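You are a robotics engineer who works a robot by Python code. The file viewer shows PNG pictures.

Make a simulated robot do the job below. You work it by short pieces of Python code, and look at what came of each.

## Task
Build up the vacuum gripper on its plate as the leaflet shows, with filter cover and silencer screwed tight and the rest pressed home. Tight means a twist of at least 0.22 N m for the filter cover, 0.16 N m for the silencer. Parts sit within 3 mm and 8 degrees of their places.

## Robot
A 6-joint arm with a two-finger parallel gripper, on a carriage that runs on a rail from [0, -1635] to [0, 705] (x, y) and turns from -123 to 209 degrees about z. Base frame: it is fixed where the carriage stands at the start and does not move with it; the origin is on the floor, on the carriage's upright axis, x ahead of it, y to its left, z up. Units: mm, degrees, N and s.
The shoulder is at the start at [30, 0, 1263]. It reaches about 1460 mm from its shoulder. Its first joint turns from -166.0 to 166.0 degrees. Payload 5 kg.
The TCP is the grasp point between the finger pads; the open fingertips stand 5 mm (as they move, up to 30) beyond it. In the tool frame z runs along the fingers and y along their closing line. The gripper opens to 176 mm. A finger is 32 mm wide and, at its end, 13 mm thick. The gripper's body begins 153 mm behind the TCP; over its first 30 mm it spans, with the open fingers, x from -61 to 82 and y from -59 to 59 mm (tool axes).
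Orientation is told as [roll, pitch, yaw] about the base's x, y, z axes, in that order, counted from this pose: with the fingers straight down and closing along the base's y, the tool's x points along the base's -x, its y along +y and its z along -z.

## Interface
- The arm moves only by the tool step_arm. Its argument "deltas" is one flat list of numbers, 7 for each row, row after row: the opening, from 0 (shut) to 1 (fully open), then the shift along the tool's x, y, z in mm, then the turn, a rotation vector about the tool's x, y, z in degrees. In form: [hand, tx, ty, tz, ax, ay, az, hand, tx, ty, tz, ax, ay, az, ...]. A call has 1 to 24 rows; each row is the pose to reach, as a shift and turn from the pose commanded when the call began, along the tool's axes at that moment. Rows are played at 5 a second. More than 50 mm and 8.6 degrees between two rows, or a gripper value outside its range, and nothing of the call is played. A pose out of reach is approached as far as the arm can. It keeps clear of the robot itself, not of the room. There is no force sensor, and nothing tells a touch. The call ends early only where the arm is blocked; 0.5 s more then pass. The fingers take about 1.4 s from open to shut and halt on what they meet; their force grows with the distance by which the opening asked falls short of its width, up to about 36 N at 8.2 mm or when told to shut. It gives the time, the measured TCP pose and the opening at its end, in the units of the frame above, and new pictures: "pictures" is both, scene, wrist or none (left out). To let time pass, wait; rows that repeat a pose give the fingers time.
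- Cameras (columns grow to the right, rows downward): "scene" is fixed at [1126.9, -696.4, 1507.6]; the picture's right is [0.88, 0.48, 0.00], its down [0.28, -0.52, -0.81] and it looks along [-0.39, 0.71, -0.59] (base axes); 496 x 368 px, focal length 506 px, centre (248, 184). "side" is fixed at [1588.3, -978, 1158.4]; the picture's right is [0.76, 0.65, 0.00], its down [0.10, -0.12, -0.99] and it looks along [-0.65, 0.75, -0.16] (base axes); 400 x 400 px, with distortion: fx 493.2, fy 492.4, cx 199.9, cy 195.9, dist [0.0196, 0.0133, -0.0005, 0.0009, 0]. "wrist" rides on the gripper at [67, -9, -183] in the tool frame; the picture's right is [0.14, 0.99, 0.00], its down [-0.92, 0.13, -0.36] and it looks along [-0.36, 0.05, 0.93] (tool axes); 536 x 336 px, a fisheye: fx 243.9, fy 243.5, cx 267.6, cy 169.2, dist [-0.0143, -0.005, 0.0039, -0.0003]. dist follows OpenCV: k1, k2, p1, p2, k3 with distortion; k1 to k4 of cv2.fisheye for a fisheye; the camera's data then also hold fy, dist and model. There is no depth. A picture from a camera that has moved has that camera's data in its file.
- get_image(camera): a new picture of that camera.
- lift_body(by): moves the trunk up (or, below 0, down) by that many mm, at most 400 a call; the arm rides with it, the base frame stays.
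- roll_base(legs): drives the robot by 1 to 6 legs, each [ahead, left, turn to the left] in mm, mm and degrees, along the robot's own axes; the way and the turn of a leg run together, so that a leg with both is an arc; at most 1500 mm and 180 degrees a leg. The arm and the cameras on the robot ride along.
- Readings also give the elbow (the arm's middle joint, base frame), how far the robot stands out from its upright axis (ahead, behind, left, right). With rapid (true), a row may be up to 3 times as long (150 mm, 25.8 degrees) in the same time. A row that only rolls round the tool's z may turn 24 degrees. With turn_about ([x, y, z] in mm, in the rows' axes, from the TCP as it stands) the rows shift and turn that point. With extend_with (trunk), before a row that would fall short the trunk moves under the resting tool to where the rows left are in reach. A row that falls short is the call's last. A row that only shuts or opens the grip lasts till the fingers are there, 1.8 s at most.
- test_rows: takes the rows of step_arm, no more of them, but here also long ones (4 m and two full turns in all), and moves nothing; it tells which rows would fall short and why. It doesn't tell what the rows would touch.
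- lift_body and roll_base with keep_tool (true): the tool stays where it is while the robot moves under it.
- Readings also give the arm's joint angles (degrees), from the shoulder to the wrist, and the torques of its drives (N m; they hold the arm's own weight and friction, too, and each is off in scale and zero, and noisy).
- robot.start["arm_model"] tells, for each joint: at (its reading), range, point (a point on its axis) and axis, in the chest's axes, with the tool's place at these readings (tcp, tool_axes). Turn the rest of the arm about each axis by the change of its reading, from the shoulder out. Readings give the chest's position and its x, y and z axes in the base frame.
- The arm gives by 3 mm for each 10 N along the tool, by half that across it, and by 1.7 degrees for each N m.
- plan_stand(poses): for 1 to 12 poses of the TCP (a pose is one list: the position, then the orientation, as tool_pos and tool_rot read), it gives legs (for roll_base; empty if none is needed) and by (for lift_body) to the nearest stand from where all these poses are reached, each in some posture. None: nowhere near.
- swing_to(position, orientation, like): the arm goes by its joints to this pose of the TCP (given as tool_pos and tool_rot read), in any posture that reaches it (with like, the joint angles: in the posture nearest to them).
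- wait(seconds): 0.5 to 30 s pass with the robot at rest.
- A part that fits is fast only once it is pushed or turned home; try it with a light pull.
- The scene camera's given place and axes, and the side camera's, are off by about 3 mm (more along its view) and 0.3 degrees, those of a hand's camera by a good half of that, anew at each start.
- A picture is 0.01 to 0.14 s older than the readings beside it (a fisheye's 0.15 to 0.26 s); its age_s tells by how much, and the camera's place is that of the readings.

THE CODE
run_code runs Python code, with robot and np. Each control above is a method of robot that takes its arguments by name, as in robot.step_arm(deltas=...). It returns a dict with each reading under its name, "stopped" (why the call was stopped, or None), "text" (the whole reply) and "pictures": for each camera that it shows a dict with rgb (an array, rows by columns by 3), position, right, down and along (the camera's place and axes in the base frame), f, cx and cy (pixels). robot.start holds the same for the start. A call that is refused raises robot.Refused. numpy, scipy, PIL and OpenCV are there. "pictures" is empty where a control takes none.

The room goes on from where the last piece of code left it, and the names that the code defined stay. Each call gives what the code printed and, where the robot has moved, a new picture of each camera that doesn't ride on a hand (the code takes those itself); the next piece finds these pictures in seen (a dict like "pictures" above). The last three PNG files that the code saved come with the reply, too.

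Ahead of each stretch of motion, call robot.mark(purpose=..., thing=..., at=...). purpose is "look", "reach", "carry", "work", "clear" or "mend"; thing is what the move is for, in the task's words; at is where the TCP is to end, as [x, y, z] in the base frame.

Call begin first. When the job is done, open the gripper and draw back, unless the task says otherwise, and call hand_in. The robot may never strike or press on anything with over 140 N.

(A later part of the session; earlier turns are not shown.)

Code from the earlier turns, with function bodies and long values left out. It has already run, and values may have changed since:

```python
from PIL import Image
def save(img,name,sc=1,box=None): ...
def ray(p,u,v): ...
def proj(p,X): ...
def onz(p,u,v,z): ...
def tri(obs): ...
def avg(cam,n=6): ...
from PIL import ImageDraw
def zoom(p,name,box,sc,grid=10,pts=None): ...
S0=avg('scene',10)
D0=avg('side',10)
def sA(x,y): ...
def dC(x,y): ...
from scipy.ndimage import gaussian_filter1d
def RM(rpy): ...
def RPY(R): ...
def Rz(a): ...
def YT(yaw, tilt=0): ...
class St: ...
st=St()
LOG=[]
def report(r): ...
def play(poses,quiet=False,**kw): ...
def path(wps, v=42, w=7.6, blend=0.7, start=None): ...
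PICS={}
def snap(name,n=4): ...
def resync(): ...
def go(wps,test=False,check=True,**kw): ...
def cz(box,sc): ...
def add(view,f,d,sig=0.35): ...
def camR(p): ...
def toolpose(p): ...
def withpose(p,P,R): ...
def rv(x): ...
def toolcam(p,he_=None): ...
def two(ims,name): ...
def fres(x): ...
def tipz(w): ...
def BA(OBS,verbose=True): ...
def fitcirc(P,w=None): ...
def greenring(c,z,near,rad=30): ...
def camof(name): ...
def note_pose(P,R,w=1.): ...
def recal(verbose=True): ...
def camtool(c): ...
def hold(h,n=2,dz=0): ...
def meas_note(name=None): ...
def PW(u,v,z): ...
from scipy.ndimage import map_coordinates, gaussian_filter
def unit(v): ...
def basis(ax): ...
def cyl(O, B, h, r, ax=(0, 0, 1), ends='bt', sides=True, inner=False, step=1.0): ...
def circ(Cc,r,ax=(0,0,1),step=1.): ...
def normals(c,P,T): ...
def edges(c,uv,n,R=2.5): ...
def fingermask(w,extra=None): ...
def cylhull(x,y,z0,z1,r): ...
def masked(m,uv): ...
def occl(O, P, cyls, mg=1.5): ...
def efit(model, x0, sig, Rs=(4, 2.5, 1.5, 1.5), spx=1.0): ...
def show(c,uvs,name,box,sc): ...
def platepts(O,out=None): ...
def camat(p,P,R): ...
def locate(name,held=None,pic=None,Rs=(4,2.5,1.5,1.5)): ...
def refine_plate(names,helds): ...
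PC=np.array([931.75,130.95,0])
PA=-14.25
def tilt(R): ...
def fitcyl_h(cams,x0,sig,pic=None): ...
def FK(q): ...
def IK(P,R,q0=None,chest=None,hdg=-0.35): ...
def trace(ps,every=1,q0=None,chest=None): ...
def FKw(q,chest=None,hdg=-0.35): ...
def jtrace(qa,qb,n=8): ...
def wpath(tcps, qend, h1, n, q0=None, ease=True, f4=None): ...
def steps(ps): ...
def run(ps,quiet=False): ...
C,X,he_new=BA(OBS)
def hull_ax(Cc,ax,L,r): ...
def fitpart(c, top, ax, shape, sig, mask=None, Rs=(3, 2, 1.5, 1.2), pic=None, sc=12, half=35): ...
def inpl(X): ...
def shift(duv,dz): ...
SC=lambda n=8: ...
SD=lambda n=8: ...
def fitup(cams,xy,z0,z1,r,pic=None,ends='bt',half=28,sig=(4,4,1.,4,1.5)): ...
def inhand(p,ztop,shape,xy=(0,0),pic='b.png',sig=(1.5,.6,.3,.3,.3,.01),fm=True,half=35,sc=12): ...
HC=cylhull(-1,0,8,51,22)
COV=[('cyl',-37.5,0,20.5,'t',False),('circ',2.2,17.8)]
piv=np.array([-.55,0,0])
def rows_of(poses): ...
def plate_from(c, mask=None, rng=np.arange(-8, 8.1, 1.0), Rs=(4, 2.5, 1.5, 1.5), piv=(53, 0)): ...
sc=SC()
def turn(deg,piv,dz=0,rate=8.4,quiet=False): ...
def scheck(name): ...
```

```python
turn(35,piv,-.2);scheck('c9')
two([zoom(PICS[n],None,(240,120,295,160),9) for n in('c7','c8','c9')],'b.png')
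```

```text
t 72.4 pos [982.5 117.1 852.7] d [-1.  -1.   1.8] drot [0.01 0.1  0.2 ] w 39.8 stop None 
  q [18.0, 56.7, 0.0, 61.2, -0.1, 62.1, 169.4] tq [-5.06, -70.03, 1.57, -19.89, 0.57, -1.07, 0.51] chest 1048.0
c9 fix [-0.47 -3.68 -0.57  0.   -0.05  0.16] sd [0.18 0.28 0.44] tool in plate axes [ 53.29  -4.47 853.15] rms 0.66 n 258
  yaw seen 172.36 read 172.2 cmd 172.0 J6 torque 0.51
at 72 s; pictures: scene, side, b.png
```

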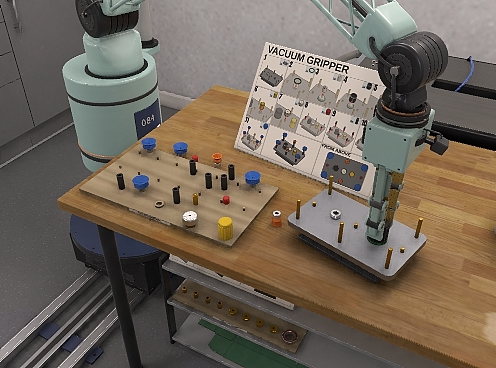

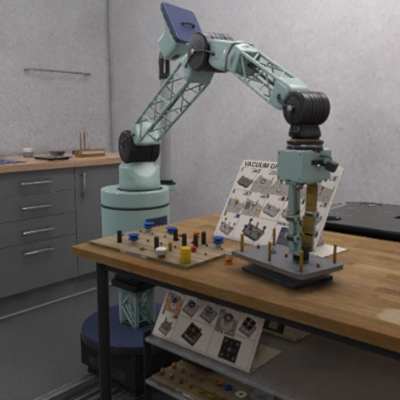

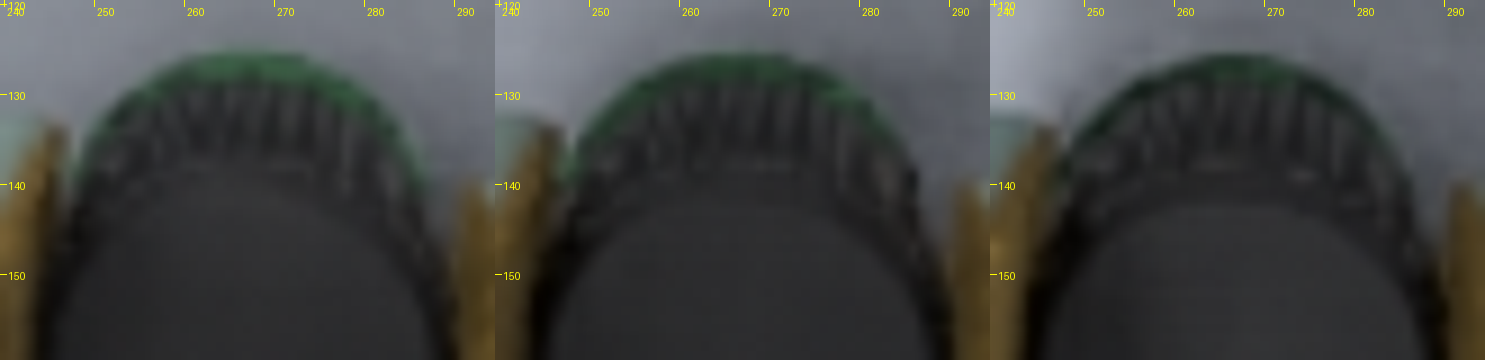

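```python
sc=SC();plate_from(sc);plate_from(camof('c9'),fingermask(40,HC))
locate('c9',HC,'a.png')
print(PICS['c9']['age_s'],st.last['text'])
```

```text
plate move [ 1.17 -2.83 -0.09] [0.12 0.34 0.09] centre [932.95 128.2    0.  ] angle -14.34
plate move [-0.06 -1.   -1.76] [0.11 0.14 0.06] centre [932.11 131.53   0.  ] angle -16.01
c9 fix [-0.47 -3.68 -0.57  0.   -0.05  0.16] sd [0.18 0.28 0.44] tool in plate axes [ 53.29  -4.47 853.15] rms 0.66 n 258
0.195 clock: 72.4
tool_pos: [982.5, 117.1, 852.7]
tool_rot: [0.0, -0.1, 172.2]
grip_width: 39.8
joint angles: [18.0, 56.7, 0.0, 61.2, -0.1, 62.1, 169.4]
joint torques: [-5.06, -70.03, 1.57, -19.89, 0.57, -1.07, 0.51]
elbow: [571.2, 257.4, 1367.9]
joints allow a turn about the tool's z of: [0.0, -340.0]
trunk travel left (down, up): [-15.0, 335.0]
robot x, y, heading: [-0.4, 434.1, -0.3]
stands out: [1074.0, 247.0, 500.0, 2302.0]
chest position: [0.0, 435.7, 1048.0]
chest axes: [[1.0, -0.0068, 0.0002], [0.0068, 1.0, 0.0], [-0.0002, 0.0, 1.0]]
at 72 s; pictures: a.png
```

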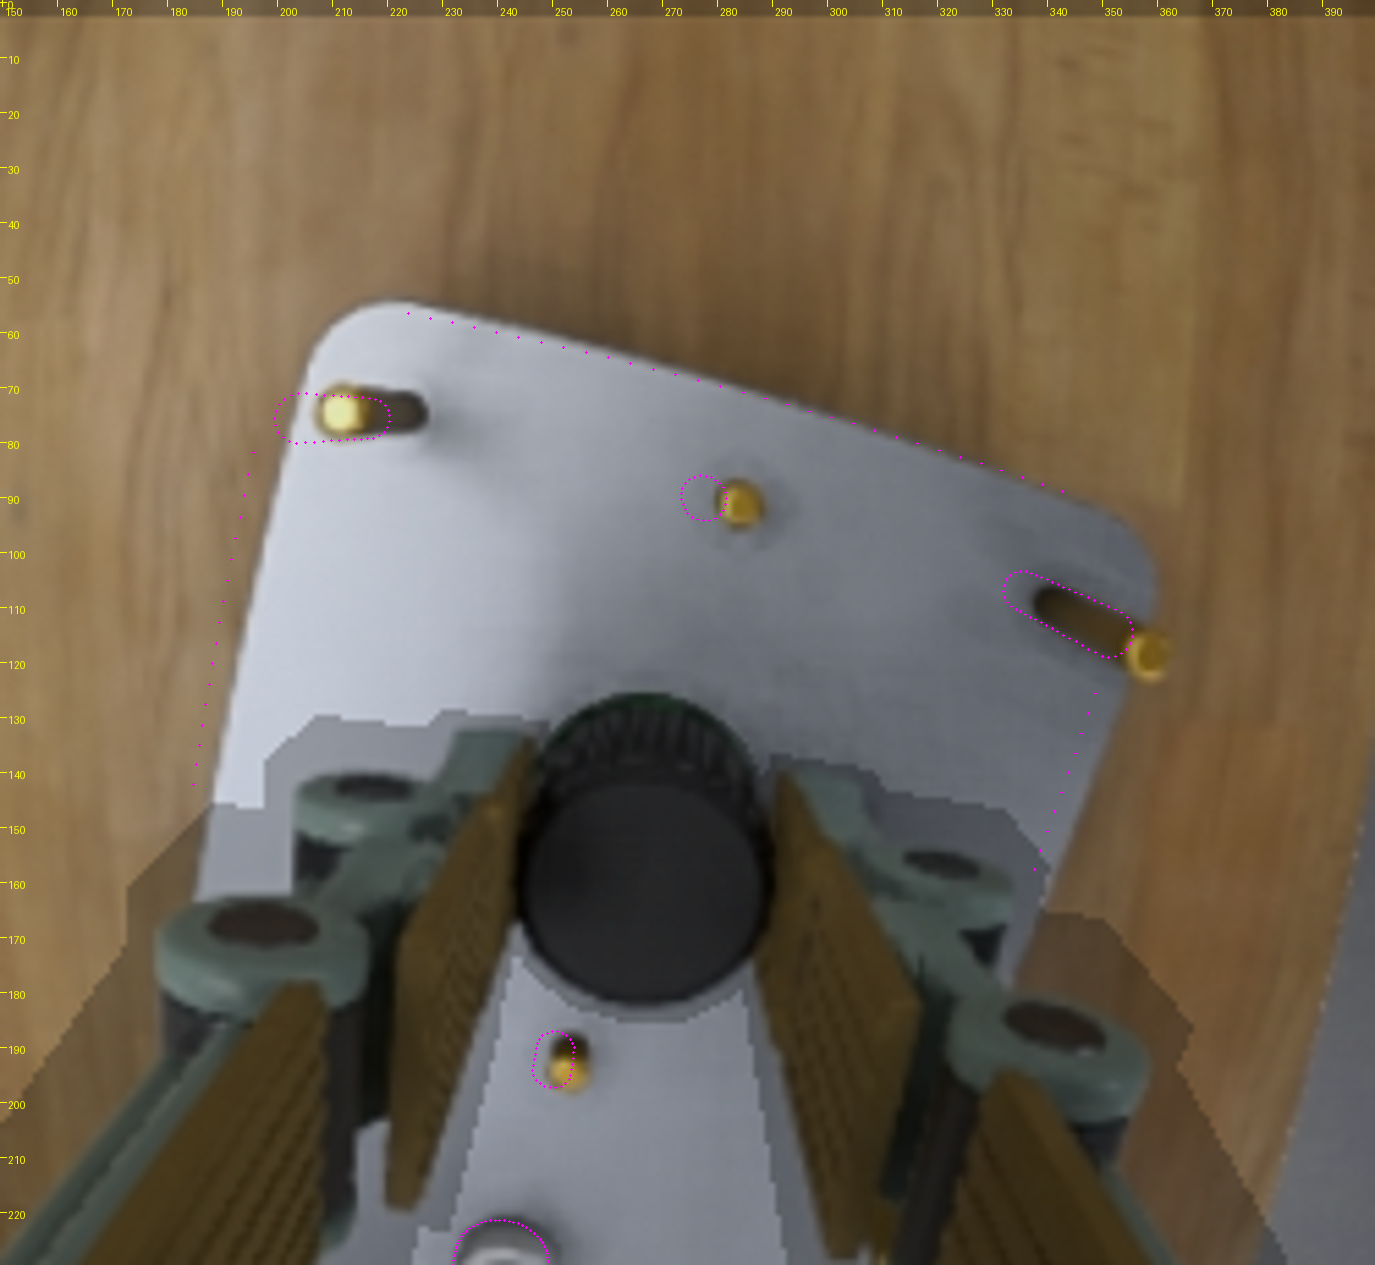

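```python
def regrip(back,wopen,wgrip,centre,dz=0):
    # open, roll back on the spot, close again
    p0=np.array(centre,float);R=st.R.copy()
    ps=[(p0,R,(wgrip+9)/176),(p0,R,wopen/176)]
    n=int(np.ceil(back/22))
    ps+=[(p0,Rz(back*i/n)@R,wopen/176) for i in range(1,n+1)]
    Rn=ps[-1][1];ps+=[(p0,Rn,(wgrip+10)/176),(p0,Rn,wgrip/176),(p0,Rn,wgrip/176)]
    return play(ps)
cen=st.p+st.R@piv+[0,0,2.2];print(inpl(cen))
regrip(200,53,35.5,cen)
scheck('c10')
piv=np.zeros(3)
turn(34,piv,-1.2);scheck('c11')
two([zoom(PICS[n],None,(240,120,295,160),9) for n in('c10','c11')],'b.png')
```

```text
[ 52.81   0.19 853.1 ]
t 76.8 pos [982.9 119.4 852.2] d [-0.1  1.3 -0.9] drot [ 0.2   0.04 -0.1 ] w 41.4 stop None 
  q [18.1, 56.7, 0.0, 61.3, 0.1, 62.1, -30.4] tq [-2.26, -75.01, 1.11, -18.04, -0.69, 0.23, 0.54] chest 1048.0
c10 fix [ 0.4   0.32 -0.07  0.    0.05  0.07] sd [0.15 0.13 0.27] tool in plate axes [ 53.25   0.39 852.07] rms 0.42 n 448
  yaw seen 11.88 read 11.9 cmd 12.0 J6 torque 0.54
t 78.1 pos [982.8 118.9 852.1] d [-0.2  0.8  0.2] drot [0.13 0.06 0.1 ] w 41.4 stop None 
  q [18.1, 56.7, 0.0, 61.3, 0.1, 61.9, 3.3] tq [-0.71, -72.17, -0.02, -17.62, -0.15, 0.27, 0.39] chest 1048.0
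c11 fix [-0.45 -3.28 -0.11 -0.02 -0.    0.13] sd [0.22 0.26 0.43] tool in plate axes [ 52.9   -3.78 852.32] rms 0.81 n 175
  yaw seen -21.71 read -21.9 cmd -22.0 J6 torque 0.39
at 78 s; pictures: scene, side, b.png
```

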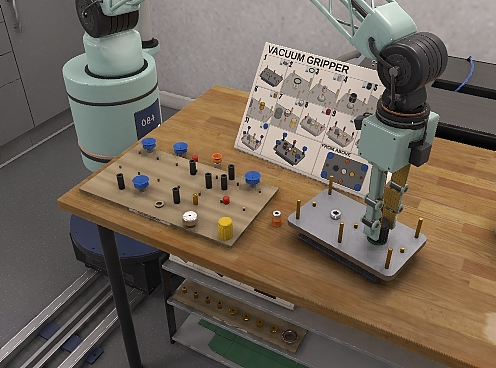

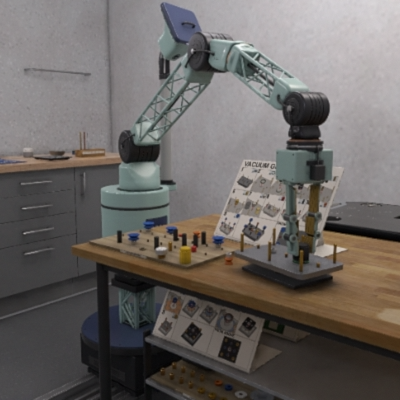

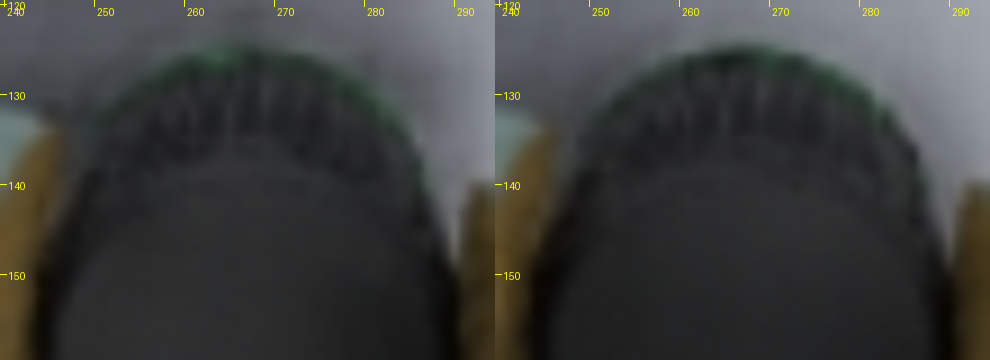

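```python
import io,contextlib
def quiet(f,*a,**k):
    with contextlib.redirect_stdout(io.StringIO()): return f(*a,**k)
def screw(nmax,step,thr,dz=-.25):
    for i in range(nmax):
        if st.last['joint angles'][6]+step>170: print('wrist end');return
        r=turn(step,piv,dz,quiet=True);tq=r['joint torques'][6];lag=(r['tool_rot'][2]-RPY(st.R)[2]+180)%360-180
        pc,pa=quiet(plate_from,SC(3),rng=np.arange(-10,3,1.))
        print('J6',r['joint angles'][6],'tq',tq,'lag',round(lag,2),'z',r['tool_pos'][2],'cmd z',st.p[2].round(1),'w',r['grip_width'],'plate',pc[:2].round(1),round(pa,2),r['stopped'])
        if tq>thr or lag>.8 or abs(pa+14.37)>.6 or r['stopped']: return
screw(5,30,.68)
```

```text
J6 33.5 tq 0.3 lag 0.1 z 852.7 cmd z 851.7 w 41.4 plate [933.  128.2] -14.36 None
J6 63.5 tq 0.42 lag 0.1 z 852.6 cmd z 851.4 w 41.4 plate [933.  128.2] -14.34 None
J6 94.1 tq 0.17 lag -0.2 z 852.4 cmd z 851.2 w 41.4 plate [933.  128.3] -14.35 None
J6 123.3 tq 0.48 lag 0.3 z 851.6 cmd z 850.9 w 41.4 plate [932.9 128.3] -14.33 None
J6 153.7 tq 0.58 lag -0.0 z 851.1 cmd z 850.7 w 41.4 plate [932.9 128.2] -14.33 None
at 85 s; pictures: scene, side
```

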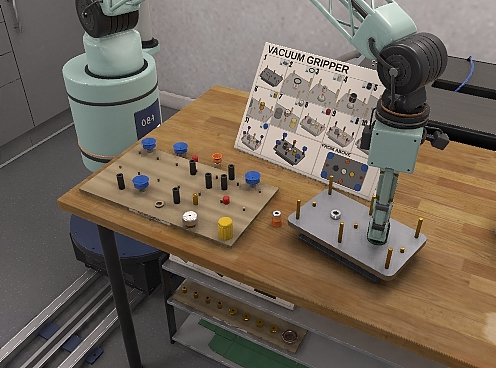

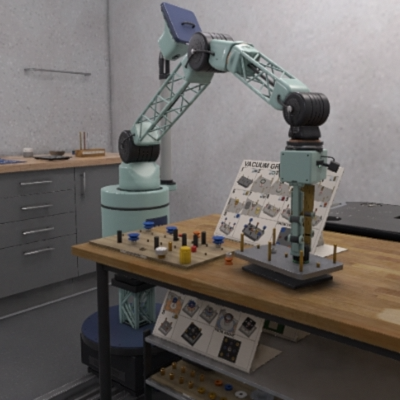

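```python
p=snap('c12',8)
def boost(im,g=.55): return (255*(im/255.)**g).astype(np.uint8)
def ribs(n):
    p=PICS[n];tc=toolcam(p);t=np.radians(np.arange(-70,70.1,.5));out=0
    for z in np.arange(22,44,1.):
        uv=proj(tc,np.c_[.1+20.6*np.cos(t),20.6*np.sin(t),np.full(len(t),z)])
        out=out+map_coordinates(p['rgb'].astype(float).mean(2),[uv[:,1],uv[:,0]],order=3)
    out/=22;return np.degrees(t),out-gaussian_filter1d(out,14)
im=Image.new('RGB',(1200,400),'white');d=ImageDraw.Draw(im)
for j,n in enumerate(('c10','c11','c12')):
    t,o=ribs(n);d.line([(600+8*a,70+120*j-12*b) for a,b in zip(t,o)],fill='black');d.text((5,50+120*j),n,fill='red')
im.save('a.png')
two([zoom(boost(PICS[n]['rgb']),None,(240,120,295,160),9) for n in('c10','c11','c12')],'b.png')
two([zoom(boost(SC()['rgb'],.7),None,(360,215,400,250),16),zoom(boost(SD()['rgb'],.7),None,(283,235,320,270),16)],'c.png')
```

```text
at 85 s; pictures: a.png, b.png, c.png
```

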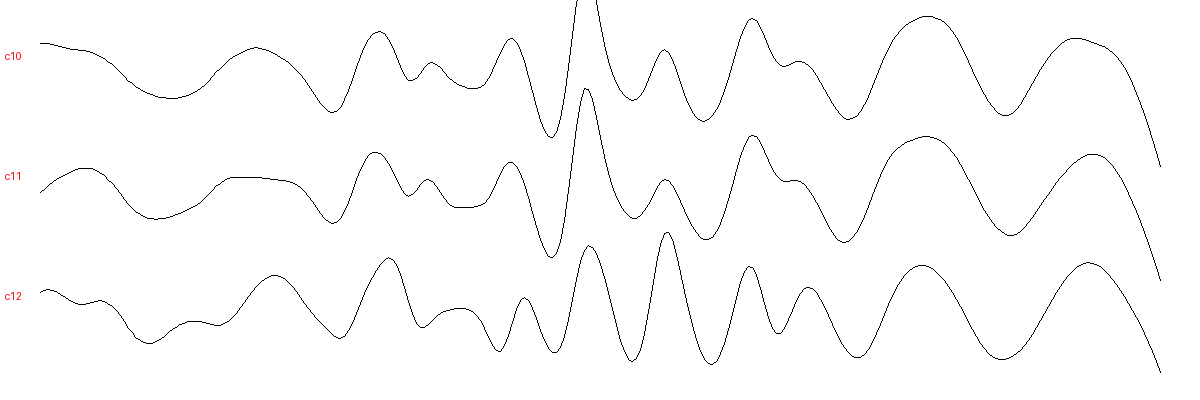

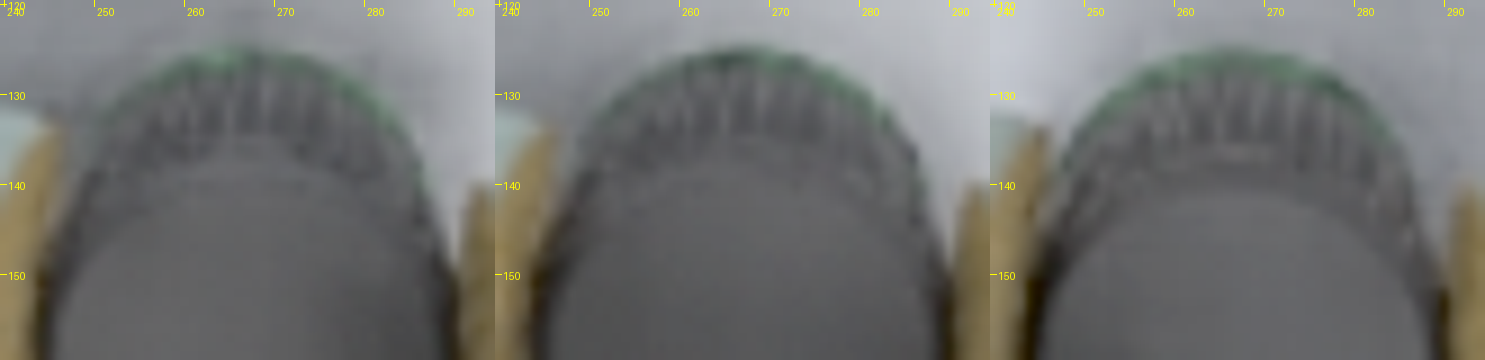

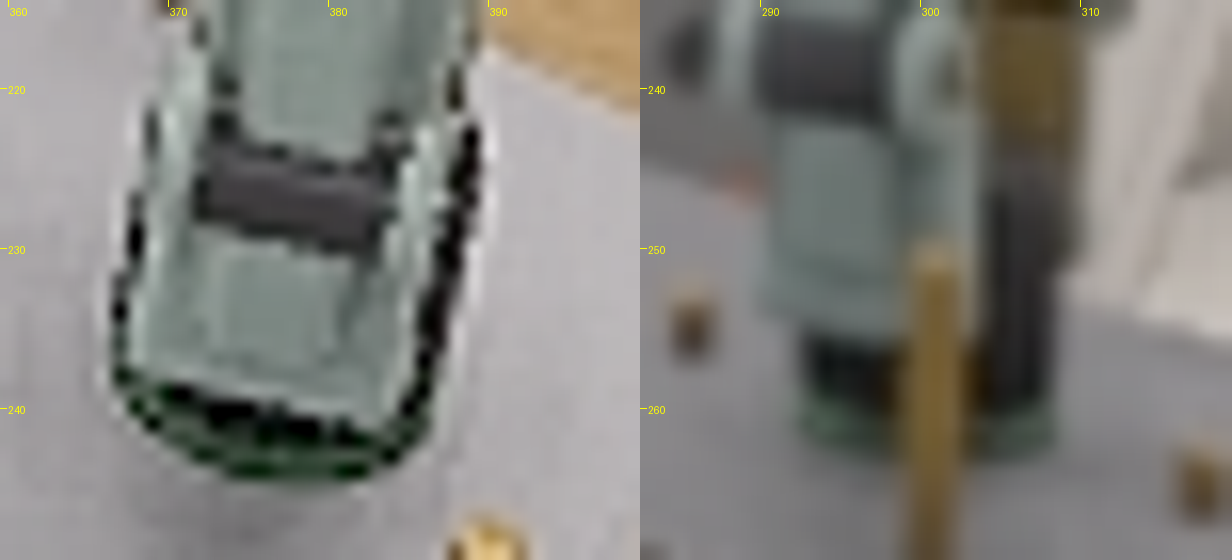

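```python
screw(1,15,.68,-.2)
p=snap('c13',8)
def ribplot(names):
    im=Image.new('RGB',(1200,130*len(names)+20),'white');d=ImageDraw.Draw(im)
    for j,n in enumerate(names):
        t,o=ribs(n);d.line([(600+8*a,70+120*j-10*b) for a,b in zip(t,o)],fill='black');d.text((5,50+120*j),n,fill='red')
    im.save('a.png')
ribplot(['c12','c13'])
```

```text
J6 168.4 tq 0.25 lag 0.2 z 850.4 cmd z 850.5 w 41.4 plate [932.9 128.2] -14.35 None
at 86 s; pictures: scene, side, a.png
```

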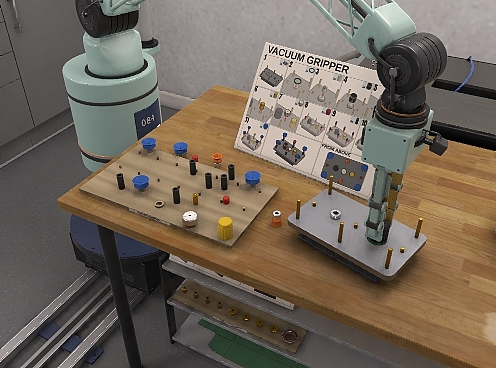

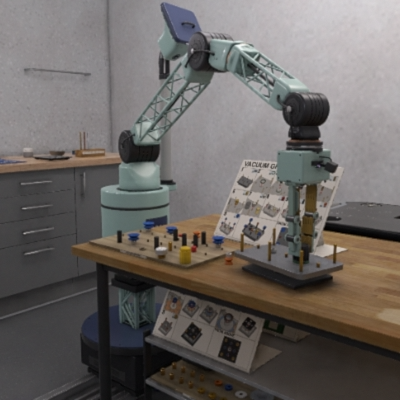

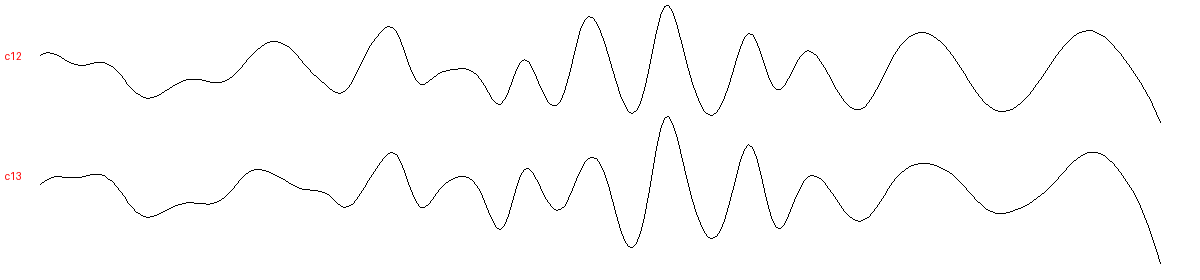

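```python
def locate(name,held=None,pic=None,Rs=(4,2.5,1.5,1.5),yaws=(0,),zs=.8):
    p=PICS[name];P0,R0_=toolpose(p);m=fingermask(p['w'],held);c0=camat(p,P0,R0_);edges(c0,np.zeros((1,2)),np.ones((1,2)))
    P,T,lab=platepts(c0['position']);keep=~masked(m,proj(c0,P));P,T,lab=P[keep],T[keep],lab[keep]
    best=None
    for y in yaws:
        def model(x,ref): return [(camat(c0,P0+x[:3],rv(x[3:])@R0_),P,T,1)]
        x,sd,D=efit(model,[0,0,0,0,0,y],[1.5,1.5,zs,.12,.12,.12 if len(yaws)==1 else 1],Rs)
        c=model(x,x)[0][0];q,n,w=D[0];e=((q-proj(c,P))*n).sum(1);sc_=(w*np.exp(-2*e*e)).sum()
        if best is None or sc_>best[0]: best=(sc_,x,sd,c,e,w)
    _,x,sd,c,e,w=best
    p['loc']=(P0+x[:3],rv(x[3:])@R0_);p['cam']=c;p['rms']=np.sqrt(np.average(e**2,weights=w))
    print(name,'fix',x.round(2),'sd',sd[:3].round(2),'tool in plate axes',inpl(p['loc'][0]),'rms',p['rms'].round(2),'n',int(w.sum()))
    if pic:
        cc=dict(c);cc['rgb']=(c['rgb']*(1-.25*m[...,None])).astype(np.uint8);show(cc,proj(c,P),pic,(150,0,400,230),5.5)
    return p['loc']
for n in('c5','c6','c7','c8','c9','c10','c11','c12','c13'): locate(n,HC,yaws=(0,1.5,3),zs=2)
```

```text
c5 fix [ 0.07  0.84 -1.2  -0.03 -0.09  0.02] sd [0.15 0.18 0.38] tool in plate axes [ 52.79  -0.12 855.39] rms 0.43 n 363
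c6 fix [ 1.19  0.59 -1.17  0.03 -0.06  3.23] sd [0.14 0.13 0.32] tool in plate axes [ 52.01   0.62 853.9 ] rms 0.4 n 448
c7 fix [ 0.82 -0.29 -1.22  0.04  0.02  1.03] sd [0.19 0.13 0.33] tool in plate axes [ 52.46   0.79 853.19] rms 0.37 n 422
c8 fix [ 0.03 -0.58 -0.98 -0.01  0.01  0.1 ] sd [0.13 0.14 0.35] tool in plate axes [ 52.36   0.39 853.55] rms 0.33 n 424
c9 fix [-0.02  0.97 -0.75 -0.01 -0.08  1.76] sd [0.14 0.18 0.38] tool in plate axes [ 52.58   0.15 852.97] rms 0.42 n 350
c10 fix [ 0.47  0.34 -0.08  0.    0.06  0.11] sd [0.15 0.13 0.29] tool in plate axes [ 53.31   0.42 852.07] rms 0.41 n 448
c11 fix [ 0.68  0.19 -0.03  0.02  0.03  2.18] sd [0.14 0.18 0.32] tool in plate axes [ 53.15  -0.14 852.4 ] rms 0.3 n 274
c12 fix [ 0.32  0.52 -0.33  0.04 -0.11  0.12] sd [0.15 0.17 0.4 ] tool in plate axes [ 51.86   0.04 850.18] rms 0.39 n 320
c13 fix [0.03 0.38 1.13 0.04 0.07 1.76] sd [0.14 0.17 0.39] tool in plate axes [ 51.32   0.01 851.78] rms 0.47 n 347
at 86 s; pictures: none, as the robot has not moved
```

```python
cen=PW(53,0.1,851.3)
regrip(200,53,35.5,cen)
p=snap('c14',6)
screw(6,33,.68,-.35)
p=snap('c15',6);ribplot(['c14','c15'])
```

```text
t 91.1 pos [984.6 118.6 850.4] d [ 1.5  0.6 -0.9] drot [ 0.12 -0.07  0.1 ] w 41.4 stop None 
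  q [18.1, 56.8, 0.0, 61.4, 0.1, 61.8, -31.6] tq [0.22, -75.43, 1.48, -18.67, -0.92, -0.07, 0.49] chest 1048.0
J6 1.4 tq 0.32 lag -0.0 z 850.7 cmd z 851.0 w 41.4 plate [933.  128.2] -14.37 None
J6 34.6 tq 0.39 lag -0.1 z 851.3 cmd z 850.6 w 41.4 plate [933.  128.1] -14.35 None
J6 68.0 tq 0.44 lag -0.2 z 851.4 cmd z 850.3 w 41.4 plate [933.  128.1] -14.35 None
J6 100.6 tq 0.56 lag -0.0 z 850.2 cmd z 849.9 w 41.4 plate [933.  128.3] -14.34 None
J6 133.9 tq 0.32 lag -0.1 z 850.4 cmd z 849.6 w 41.4 plate [933.  128.2] -14.37 None
J6 166.6 tq 0.46 lag 0.1 z 849.8 cmd z 849.2 w 40.8 plate [932.9 128.3] -14.32 None
at 99 s; pictures: scene, side, a.png
```

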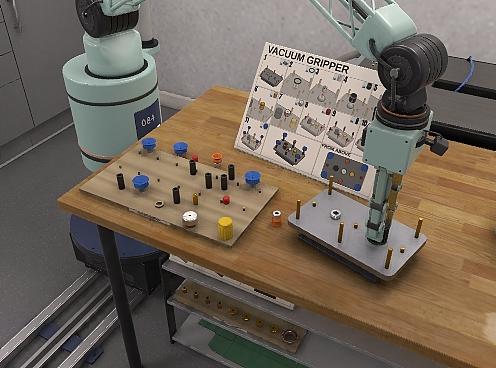

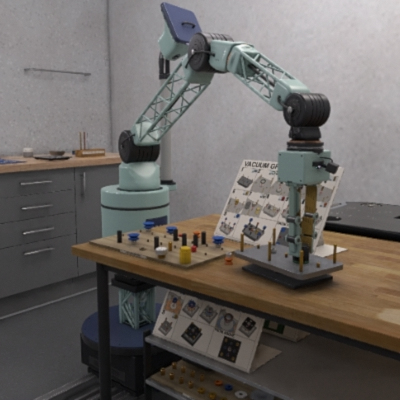

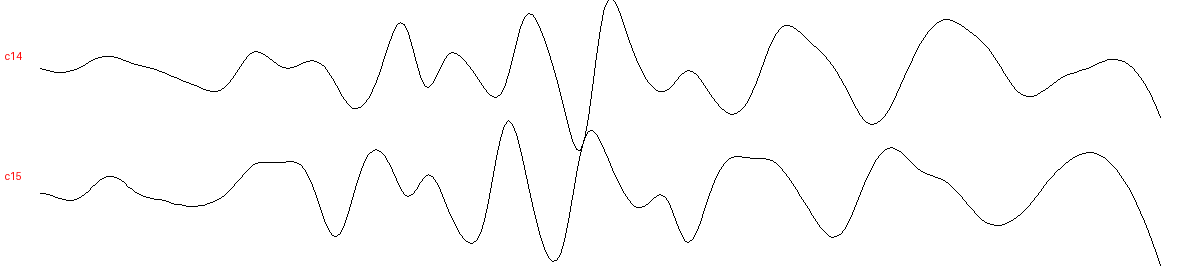

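```python
two([zoom(boost(PICS[n]['rgb']),None,(238,120,297,190),12) for n in('c14','c15')],'b.png')
for n in('c14','c15'):
    locate(n,HC,yaws=(0,1.5,3),zs=2)
    inhand(PICS[n],49.9-37.5,COV,xy=(-.0,0),sig=(1.5,.6,.3,.05,.05,.01),pic=None)
for n in('c9','c10','c13'): inhand(PICS[n],49.9-37.5,COV,xy=(-.0,0),sig=(1.5,.6,.3,.05,.05,.01),pic=None)
sd=SD();sc=SC()
two([zoom(boost(sc['rgb'],.7),None,(360,215,400,250),16),zoom(boost(sd['rgb'],.7),None,(283,235,320,270),16)],'c.png')
print(st.last['text'])
```

```text
c14 fix [-0.09  0.52 -0.19  0.02  0.11  0.13] sd [0.16 0.13 0.32] tool in plate axes [ 53.5    0.64 850.54] rms 0.45 n 451
part shift [ 0.26  0.32 -0.01  0.   -0.    0.    0.14] sd [0.19 0.1  0.3  0.05 0.05 0.01]
c15 fix [-0.01  0.87 -1.37  0.02 -0.11  1.5 ] sd [0.14 0.17 0.38] tool in plate axes [ 52.02  -0.23 848.3 ] rms 0.46 n 348
part shift [-1.04  0.33 -0.03 -0.    0.    0.    0.26] sd [0.17 0.1  0.3  0.05 0.05 0.01]
part shift [-1.35  0.14 -0.02 -0.    0.    0.   -0.  ] sd [0.16 0.1  0.3  0.05 0.05 0.01]
part shift [ 0.22  0.23 -0.    0.   -0.   -0.    0.08] sd [0.2  0.11 0.3  0.05 0.05 0.01]
part shift [-0.75  0.17 -0.02 -0.    0.    0.    0.12] sd [0.17 0.11 0.3  0.05 0.05 0.01]
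clock: 98.9
tool_pos: [981.5, 117.4, 849.8]
tool_rot: [0.1, -0.4, 175.1]
grip_width: 40.8
joint angles: [18.0, 57.0, 0.0, 61.0, -0.2, 62.4, 166.6]
joint torques: [-1.86, -73.58, 1.25, -19.65, -0.28, -1.88, 0.46]
elbow: [572.9, 252.5, 1361.9]
joints allow a turn about the tool's z of: [0.0, -330.0]
trunk travel left (down, up): [-15.0, 335.0]
robot x, y, heading: [-0.5, 434.2, -0.3]
stands out: [1075.0, 247.0, 500.0, 2302.0]
chest position: [0.2, 435.8, 1048.0]
chest axes: [[1.0, -0.0067, 0.0001], [0.0067, 1.0, -0.0001], [-0.0001, 0.0001, 1.0]]
at 99 s; pictures: b.png, c.png
```

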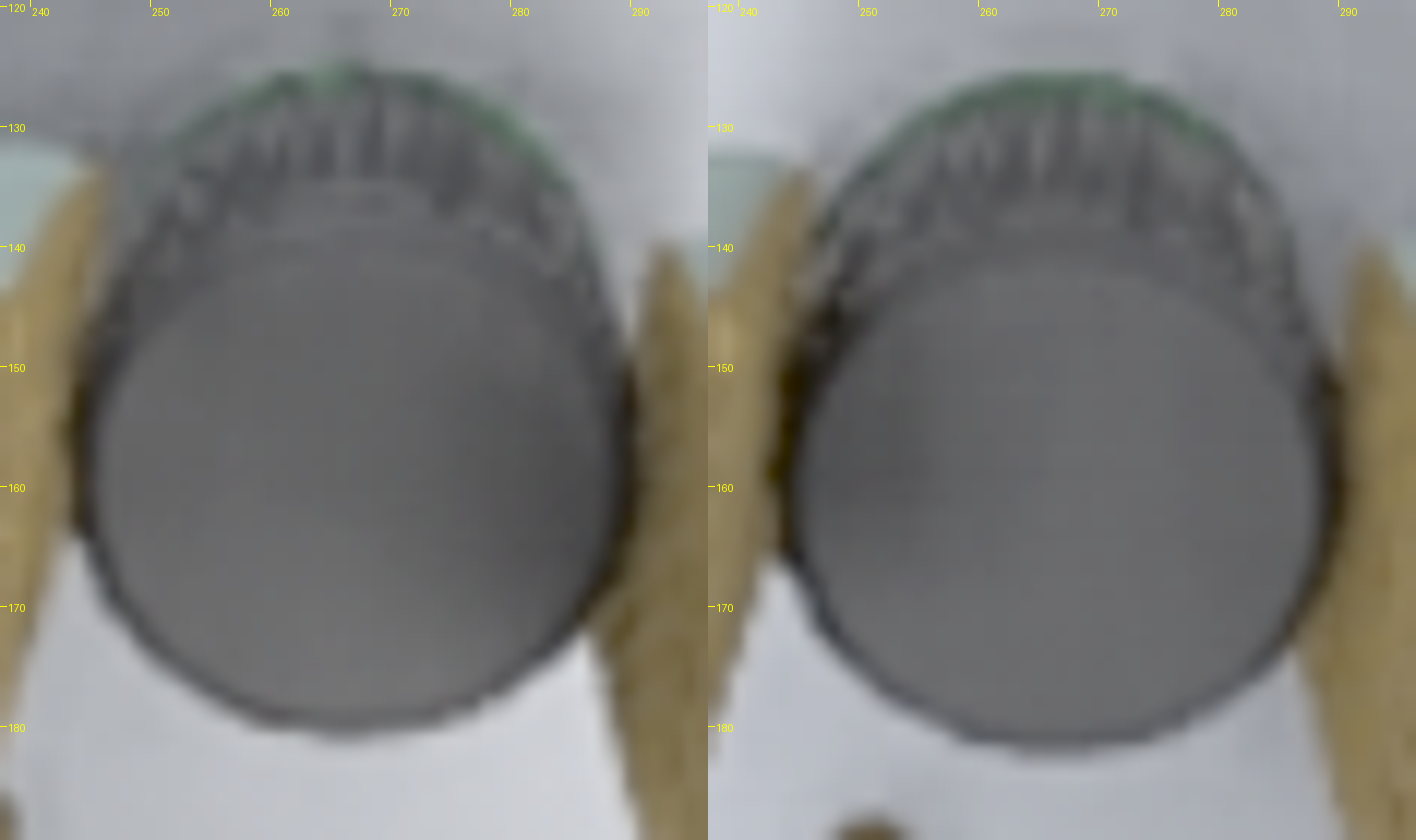

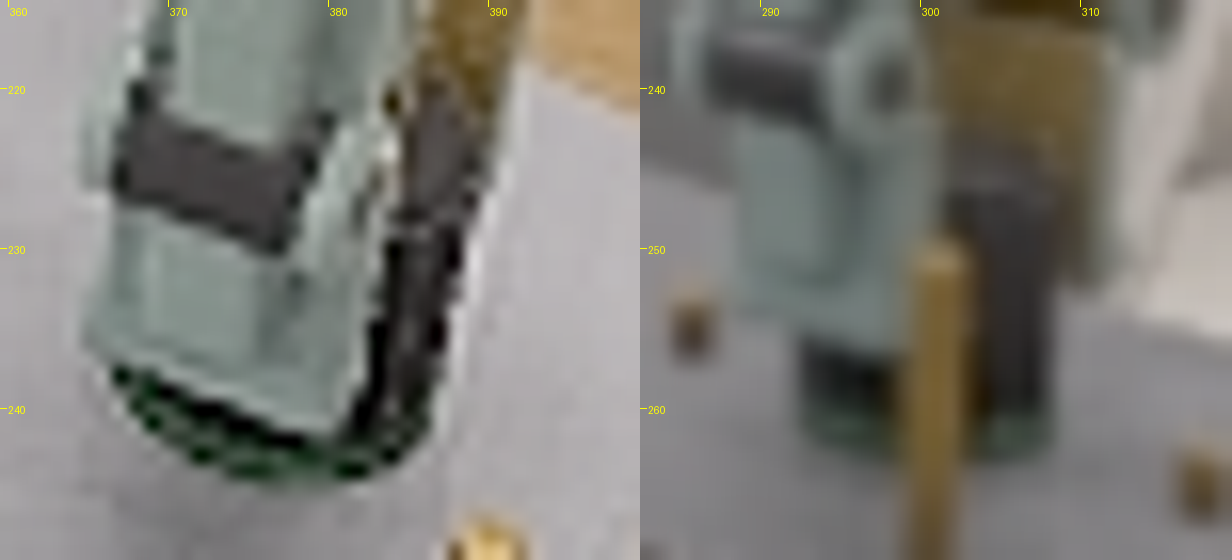

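```python
for n in('c5','c6','c7','c8','c9','c10','c11','c12','c13'):
    print(n,end=' ');inhand(PICS[n],49.9-37.5,COV,xy=(-.0,0),sig=(1.5,.6,.3,.05,.05,.01),pic=None)
FX={}
FX['c15']=(sc,sd)
p0=st.p.copy();R=st.R.copy()
play([(p0+[0,0,dz],R,st.h) for dz in(2,4,4.5,4.5)])
p=snap('c16',6);locate('c16',HC,zs=2);inhand(p,49.9-37.5,COV,xy=(-.0,0),sig=(1.5,.6,.3,.05,.05,.01),pic=None)
FX['c16']=(SC(),SD())
two([zoom(boost(FX[n][1]['rgb'],.7),None,(283,235,320,270),16) for n in('c15','c16')],'c.png')
```

```text
c5 part shift [-0.91  0.12  0.   -0.    0.   -0.   -0.23] sd [0.15 0.11 0.3  0.05 0.05 0.01]
c6 part shift [-0.54 -1.14 -0.04 -0.    0.   -0.    0.9 ] sd [0.23 0.13 0.3  0.05 0.05 0.01]
c7 part shift [-1.01  0.01 -0.01 -0.   -0.    0.   -0.03] sd [0.17 0.1  0.3  0.05 0.05 0.01]
c8 part shift [-1.22  0.14 -0.02 -0.    0.    0.    0.05] sd [0.16 0.1  0.3  0.05 0.05 0.01]
c9 part shift [-1.35  0.14 -0.02 -0.    0.    0.   -0.  ] sd [0.16 0.1  0.3  0.05 0.05 0.01]
c10 part shift [ 0.22  0.23 -0.    0.   -0.   -0.    0.08] sd [0.2  0.11 0.3  0.05 0.05 0.01]
c11 part shift [ 0.39  0.23 -0.    0.   -0.   -0.    0.14] sd [0.2  0.11 0.3  0.05 0.05 0.01]
c12 part shift [-0.44  0.25 -0.01 -0.    0.    0.    0.17] sd [0.18 0.11 0.3  0.05 0.05 0.01]
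c13 part shift [-0.75  0.17 -0.02 -0.    0.    0.    0.12] sd [0.17 0.11 0.3  0.05 0.05 0.01]
t 99.8 pos [981.5 117.4 849.9] d [-1.6 -0.6 -3.8] drot [ 0.04  0.5  -0.  ] w 40.8 stop None 
  q [18.0, 57.0, 0.0, 61.0, -0.1, 62.4, 166.6] tq [-1.88, -82.21, 1.07, -24.48, -0.17, -0.98, 0.31] chest 1047.9
c16 fix [ 0.04  0.82 -0.9   0.04 -0.06  0.05] sd [0.14 0.17 0.39] tool in plate axes [ 52.11  -0.28 848.81] rms 0.45 n 347
part shift [-1.24  0.26 -0.03 -0.    0.    0.    0.16] sd [0.17 0.11 0.3  0.05 0.05 0.01]
at 100 s; pictures: scene, side, c.png
```

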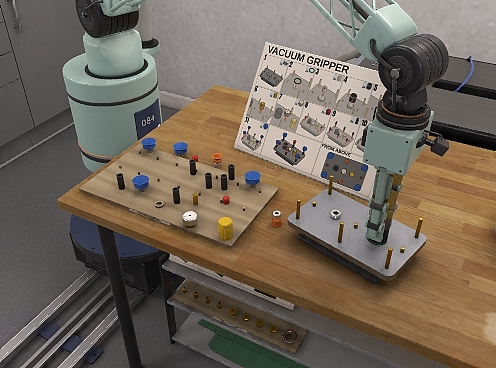

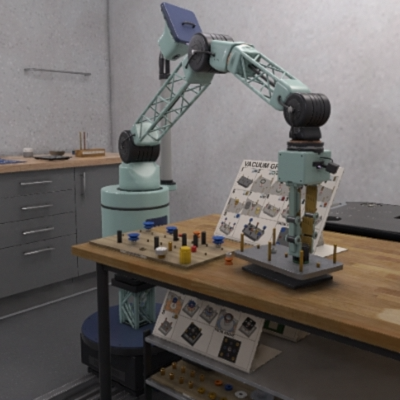

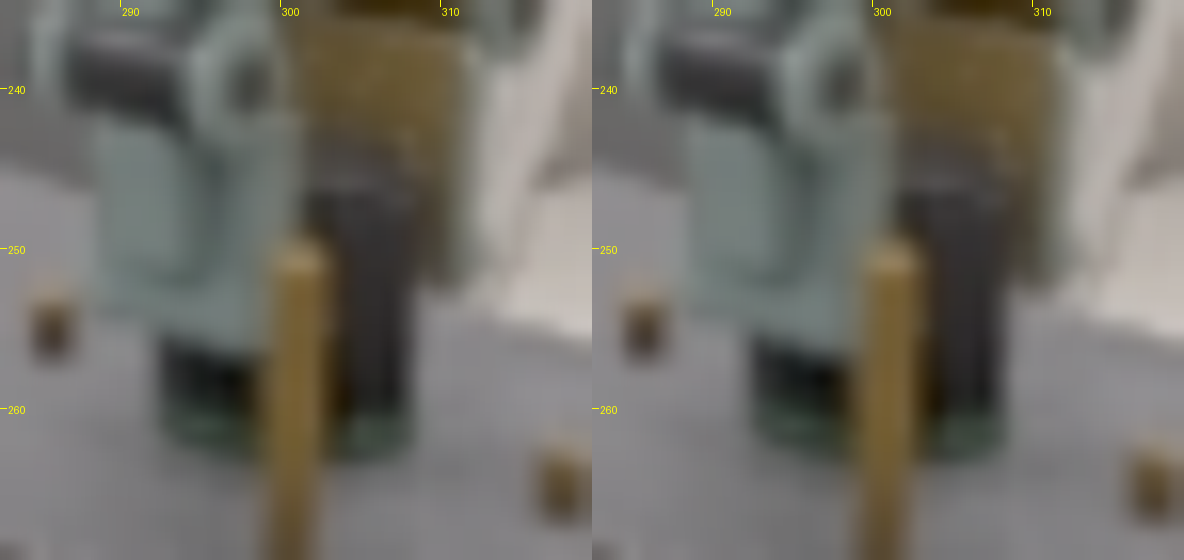

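```python
im=PICS['leaf']['rgb'][::-1,::-1].copy()
def sat(im,k=2.5):
    g=im.astype(float);m=g.mean(2,keepdims=True);return np.clip(m+(g-m)*k,0,255).astype(np.uint8)
two([zoom(sat(im),None,(172,170,232,220),12,0),zoom(sat(boost(im,.7)),None,(195,230,245,275),13,0)],'a.png')
sd=FX['c16'][1];sc=FX['c16'][0];ims=[]
for c,box in((sc,(360,215,400,250)),(sd,(283,235,320,270))):
    # put the fixed camera on the plate's model first
    edges(c,np.zeros((1,2)),np.ones((1,2)));P,T,lab=platepts(c['position']);uv=proj(c,P);k=np.abs(uv[:,0]-proj(c,PW(53,0,820))[0])>16;P,T=P[k],T[k]
    x,sdv,D=efit(lambda x,ref:[(withpose(c,c['position']+x[:3],camR(c)),P,T,1)],np.zeros(3),[3,3,3]);print(x.round(2))
    c2=withpose(c,c['position']+x[:3],camR(c));c2['rgb']=boost(c['rgb'],.7)
    pts=[proj(c2,cyl(c2['position'],PW(53,0,803),37.5,20.3,inner=True,step=1.5)[0]),proj(c2,cyl(c2['position'],PW(53,0,800),2,21,ends='b',sides=False,step=1.5)[0])]
    ims.append(show(c2,np.concatenate(pts),None,box,18))
two(ims,'b.png')
```

```text
[-0.67  0.22  2.45]
[ 0.37 -1.54  3.2 ]
at 100 s; pictures: a.png, b.png
```

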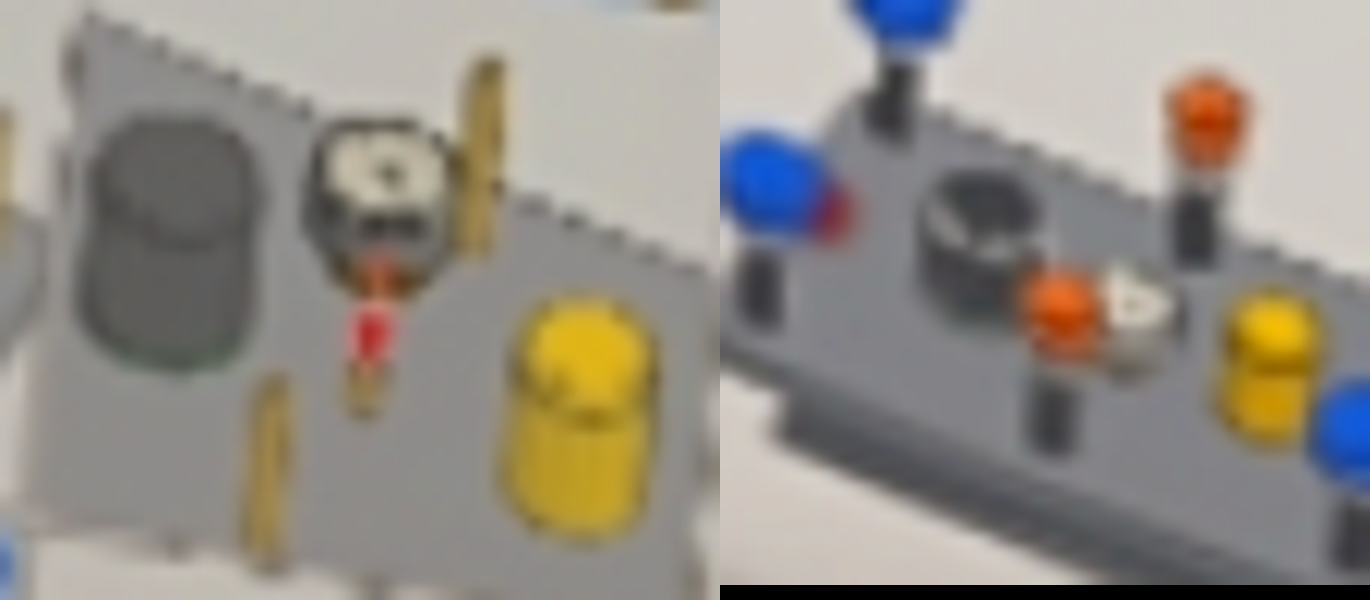

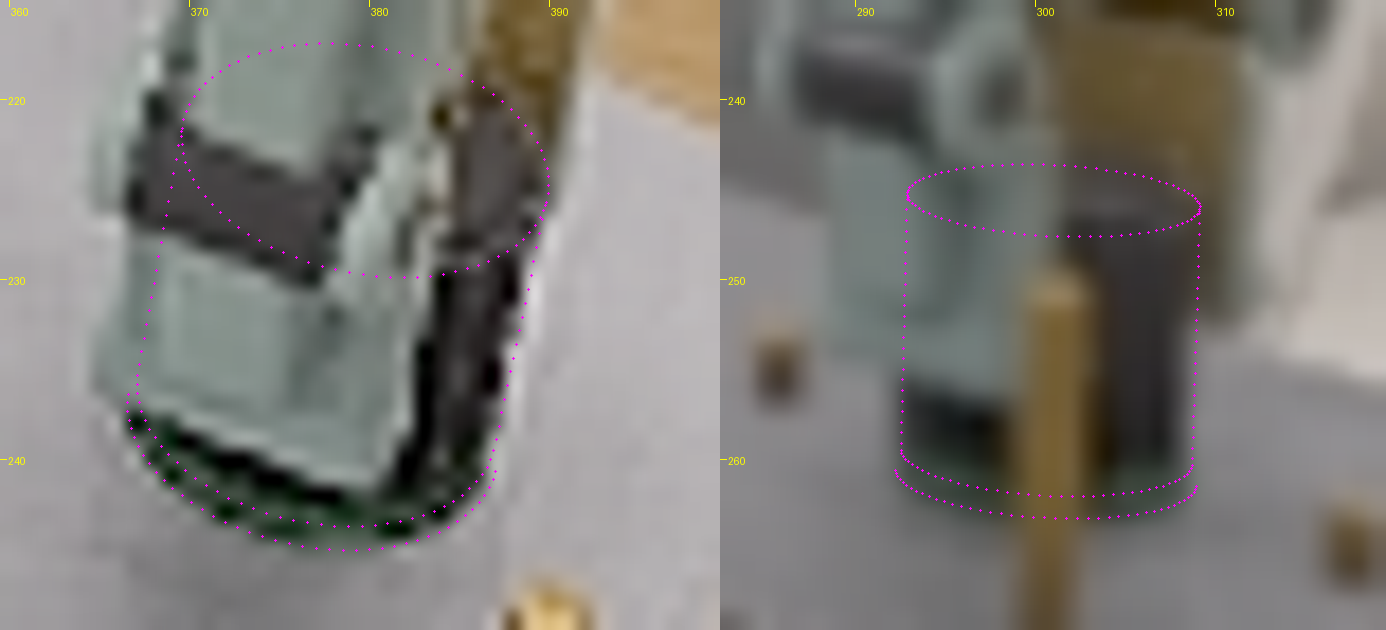

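```python
R=st.R.copy();p0=st.p-[0,0,4.2]
play([(p0+[0,0,1],R,st.h),(p0,R,st.h),(p0,Rz(-2)@R,st.h),(p0,Rz(-4)@R,st.h),(p0,Rz(-4)@R,st.h),(p0,Rz(-4)@R,st.h)])
p=snap('c17',10);locate('c17',HC,zs=2,yaws=(0,1));inhand(p,49.9-37.5,COV,xy=(-.0,0),sig=(1.5,.6,.3,.05,.05,.01),pic=None)
ribplot(['c15','c16','c17'])
two([zoom(boost(PICS[n]['rgb']),None,(243,120,292,150),15) for n in('c16','c17')],'b.png')
```

```text
t 101.1 pos [981.8 117.4 849.7] d [-1.3 -0.6  0.2] drot [-0.15  0.33  0.  ] w 40.8 stop None 
  q [17.9, 57.0, 0.0, 61.1, -0.3, 62.2, 170.8] tq [-3.91, -72.42, 2.07, -20.14, 0.19, -0.88, 0.39] chest 1048.0
c17 fix [ 0.38  1.13 -0.78 -0.   -0.07  0.03] sd [0.13 0.18 0.39] tool in plate axes [ 52.37   0.2  848.89] rms 0.47 n 340
part shift [-1.74  0.3  -0.03 -0.    0.    0.    0.15] sd [0.16 0.11 0.3  0.05 0.05 0.01]
at 101 s; pictures: scene, side, a.png, b.png
```

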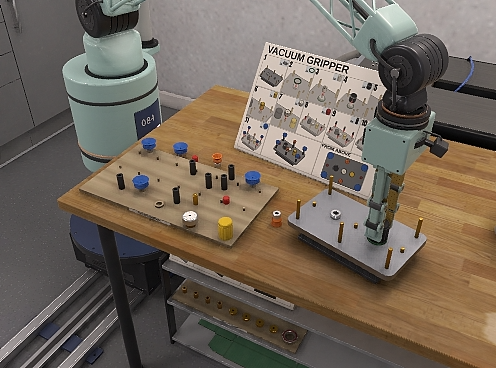

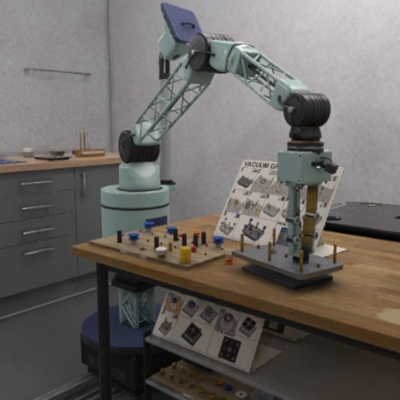

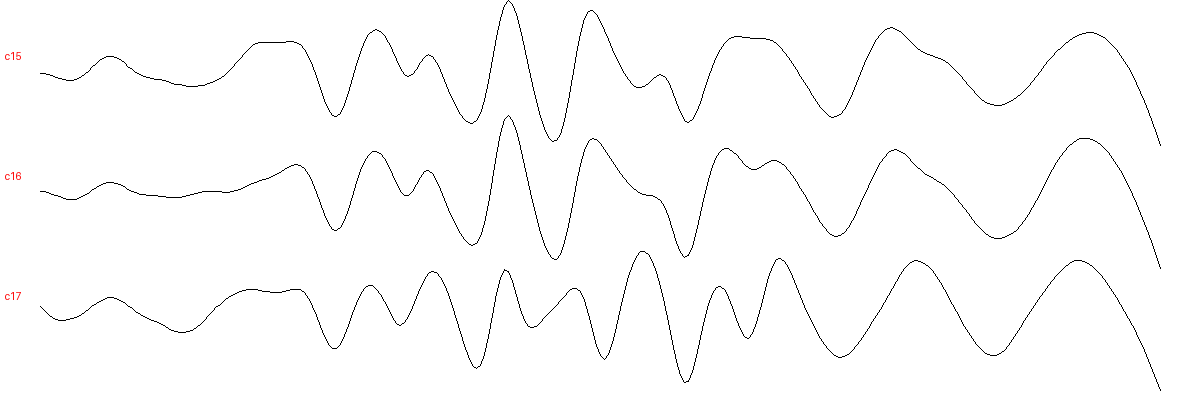

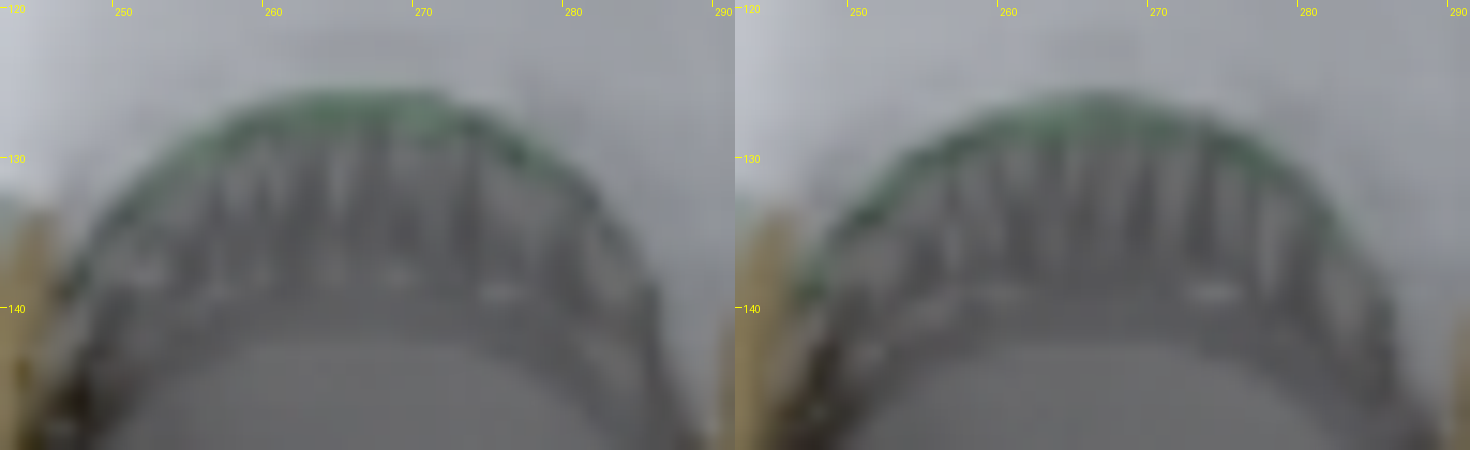

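```python
cen=PW(52.5,0.2,850.5)
regrip(330,53,30,cen)
p=snap('c18',6);FX['c18']=(SC(),SD())
def screw(nmax,step,thr,dz=-.25,tag='x'):
    for i in range(nmax):
        if st.last['joint angles'][6]+step>170: print('wrist end');return
        r=turn(step,piv,dz,quiet=True);tq=r['joint torques'][6];lag=(r['tool_rot'][2]-RPY(st.R)[2]+180)%360-180
        nm=tag+str(round(r['clock']));FX[nm]=(SC(3),SD(3));snap(nm,3)
        pc,pa=quiet(plate_from,FX[nm][0],rng=np.arange(-10,3,1.))
        print(nm,'J6',r['joint angles'][6],'tq',tq,'lag',round(lag,2),'z',r['tool_pos'][2],'cmd z',st.p[2].round(1),'w',r['grip_width'],'plate',pc[:2].round(1),round(pa,2),r['stopped'],r['joint torques'][:6])
        if tq>thr or lag>.8 or abs(pa+14.37)>.6 or r['stopped']: return
screw(5,24,.68,-.1)
```

```text
t 107.0 pos [981.5 117.5 851.3] d [-1.2 -0.7  0.8] drot [-0.16  0.13  0.2 ] w 40.8 stop None 
  q [18.0, 56.8, 0.0, 61.4, -0.2, 61.9, -159.5] tq [-4.3, -75.58, 1.9, -20.53, 0.13, -0.75, 0.48] chest 1048.0
x108 J6 -135.7 tq 0.49 lag 0.3 z 851.2 cmd z 850.4 w 40.8 plate [933.  128.2] -14.38 None [-3.32, -72.5, 2.59, -20.56, 0.07, -0.96]
x109 J6 -111.8 tq 0.22 lag 0.4 z 851.1 cmd z 850.3 w 40.8 plate [933.  128.2] -14.35 None [-3.14, -74.75, 1.0, -19.86, 0.29, -0.99]
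x110 J6 -87.8 tq 0.38 lag 0.4 z 851.0 cmd z 850.2 w 40.8 plate [933.  128.2] -14.34 None [-4.63, -76.12, 0.5, -21.19, 0.06, -0.65]
x111 J6 -63.7 tq 0.46 lag 0.3 z 850.9 cmd z 850.1 w 40.8 plate [932.9 128.4] -14.31 None [-3.65, -74.49, 0.95, -21.23, 0.02, -0.69]
x112 J6 -39.5 tq 0.42 lag 0.2 z 850.8 cmd z 850.0 w 40.8 plate [932.9 128.2] -14.32 None [-3.81, -76.01, 1.16, -19.71, 0.43, -0.57]
at 113 s; pictures: scene, side
```

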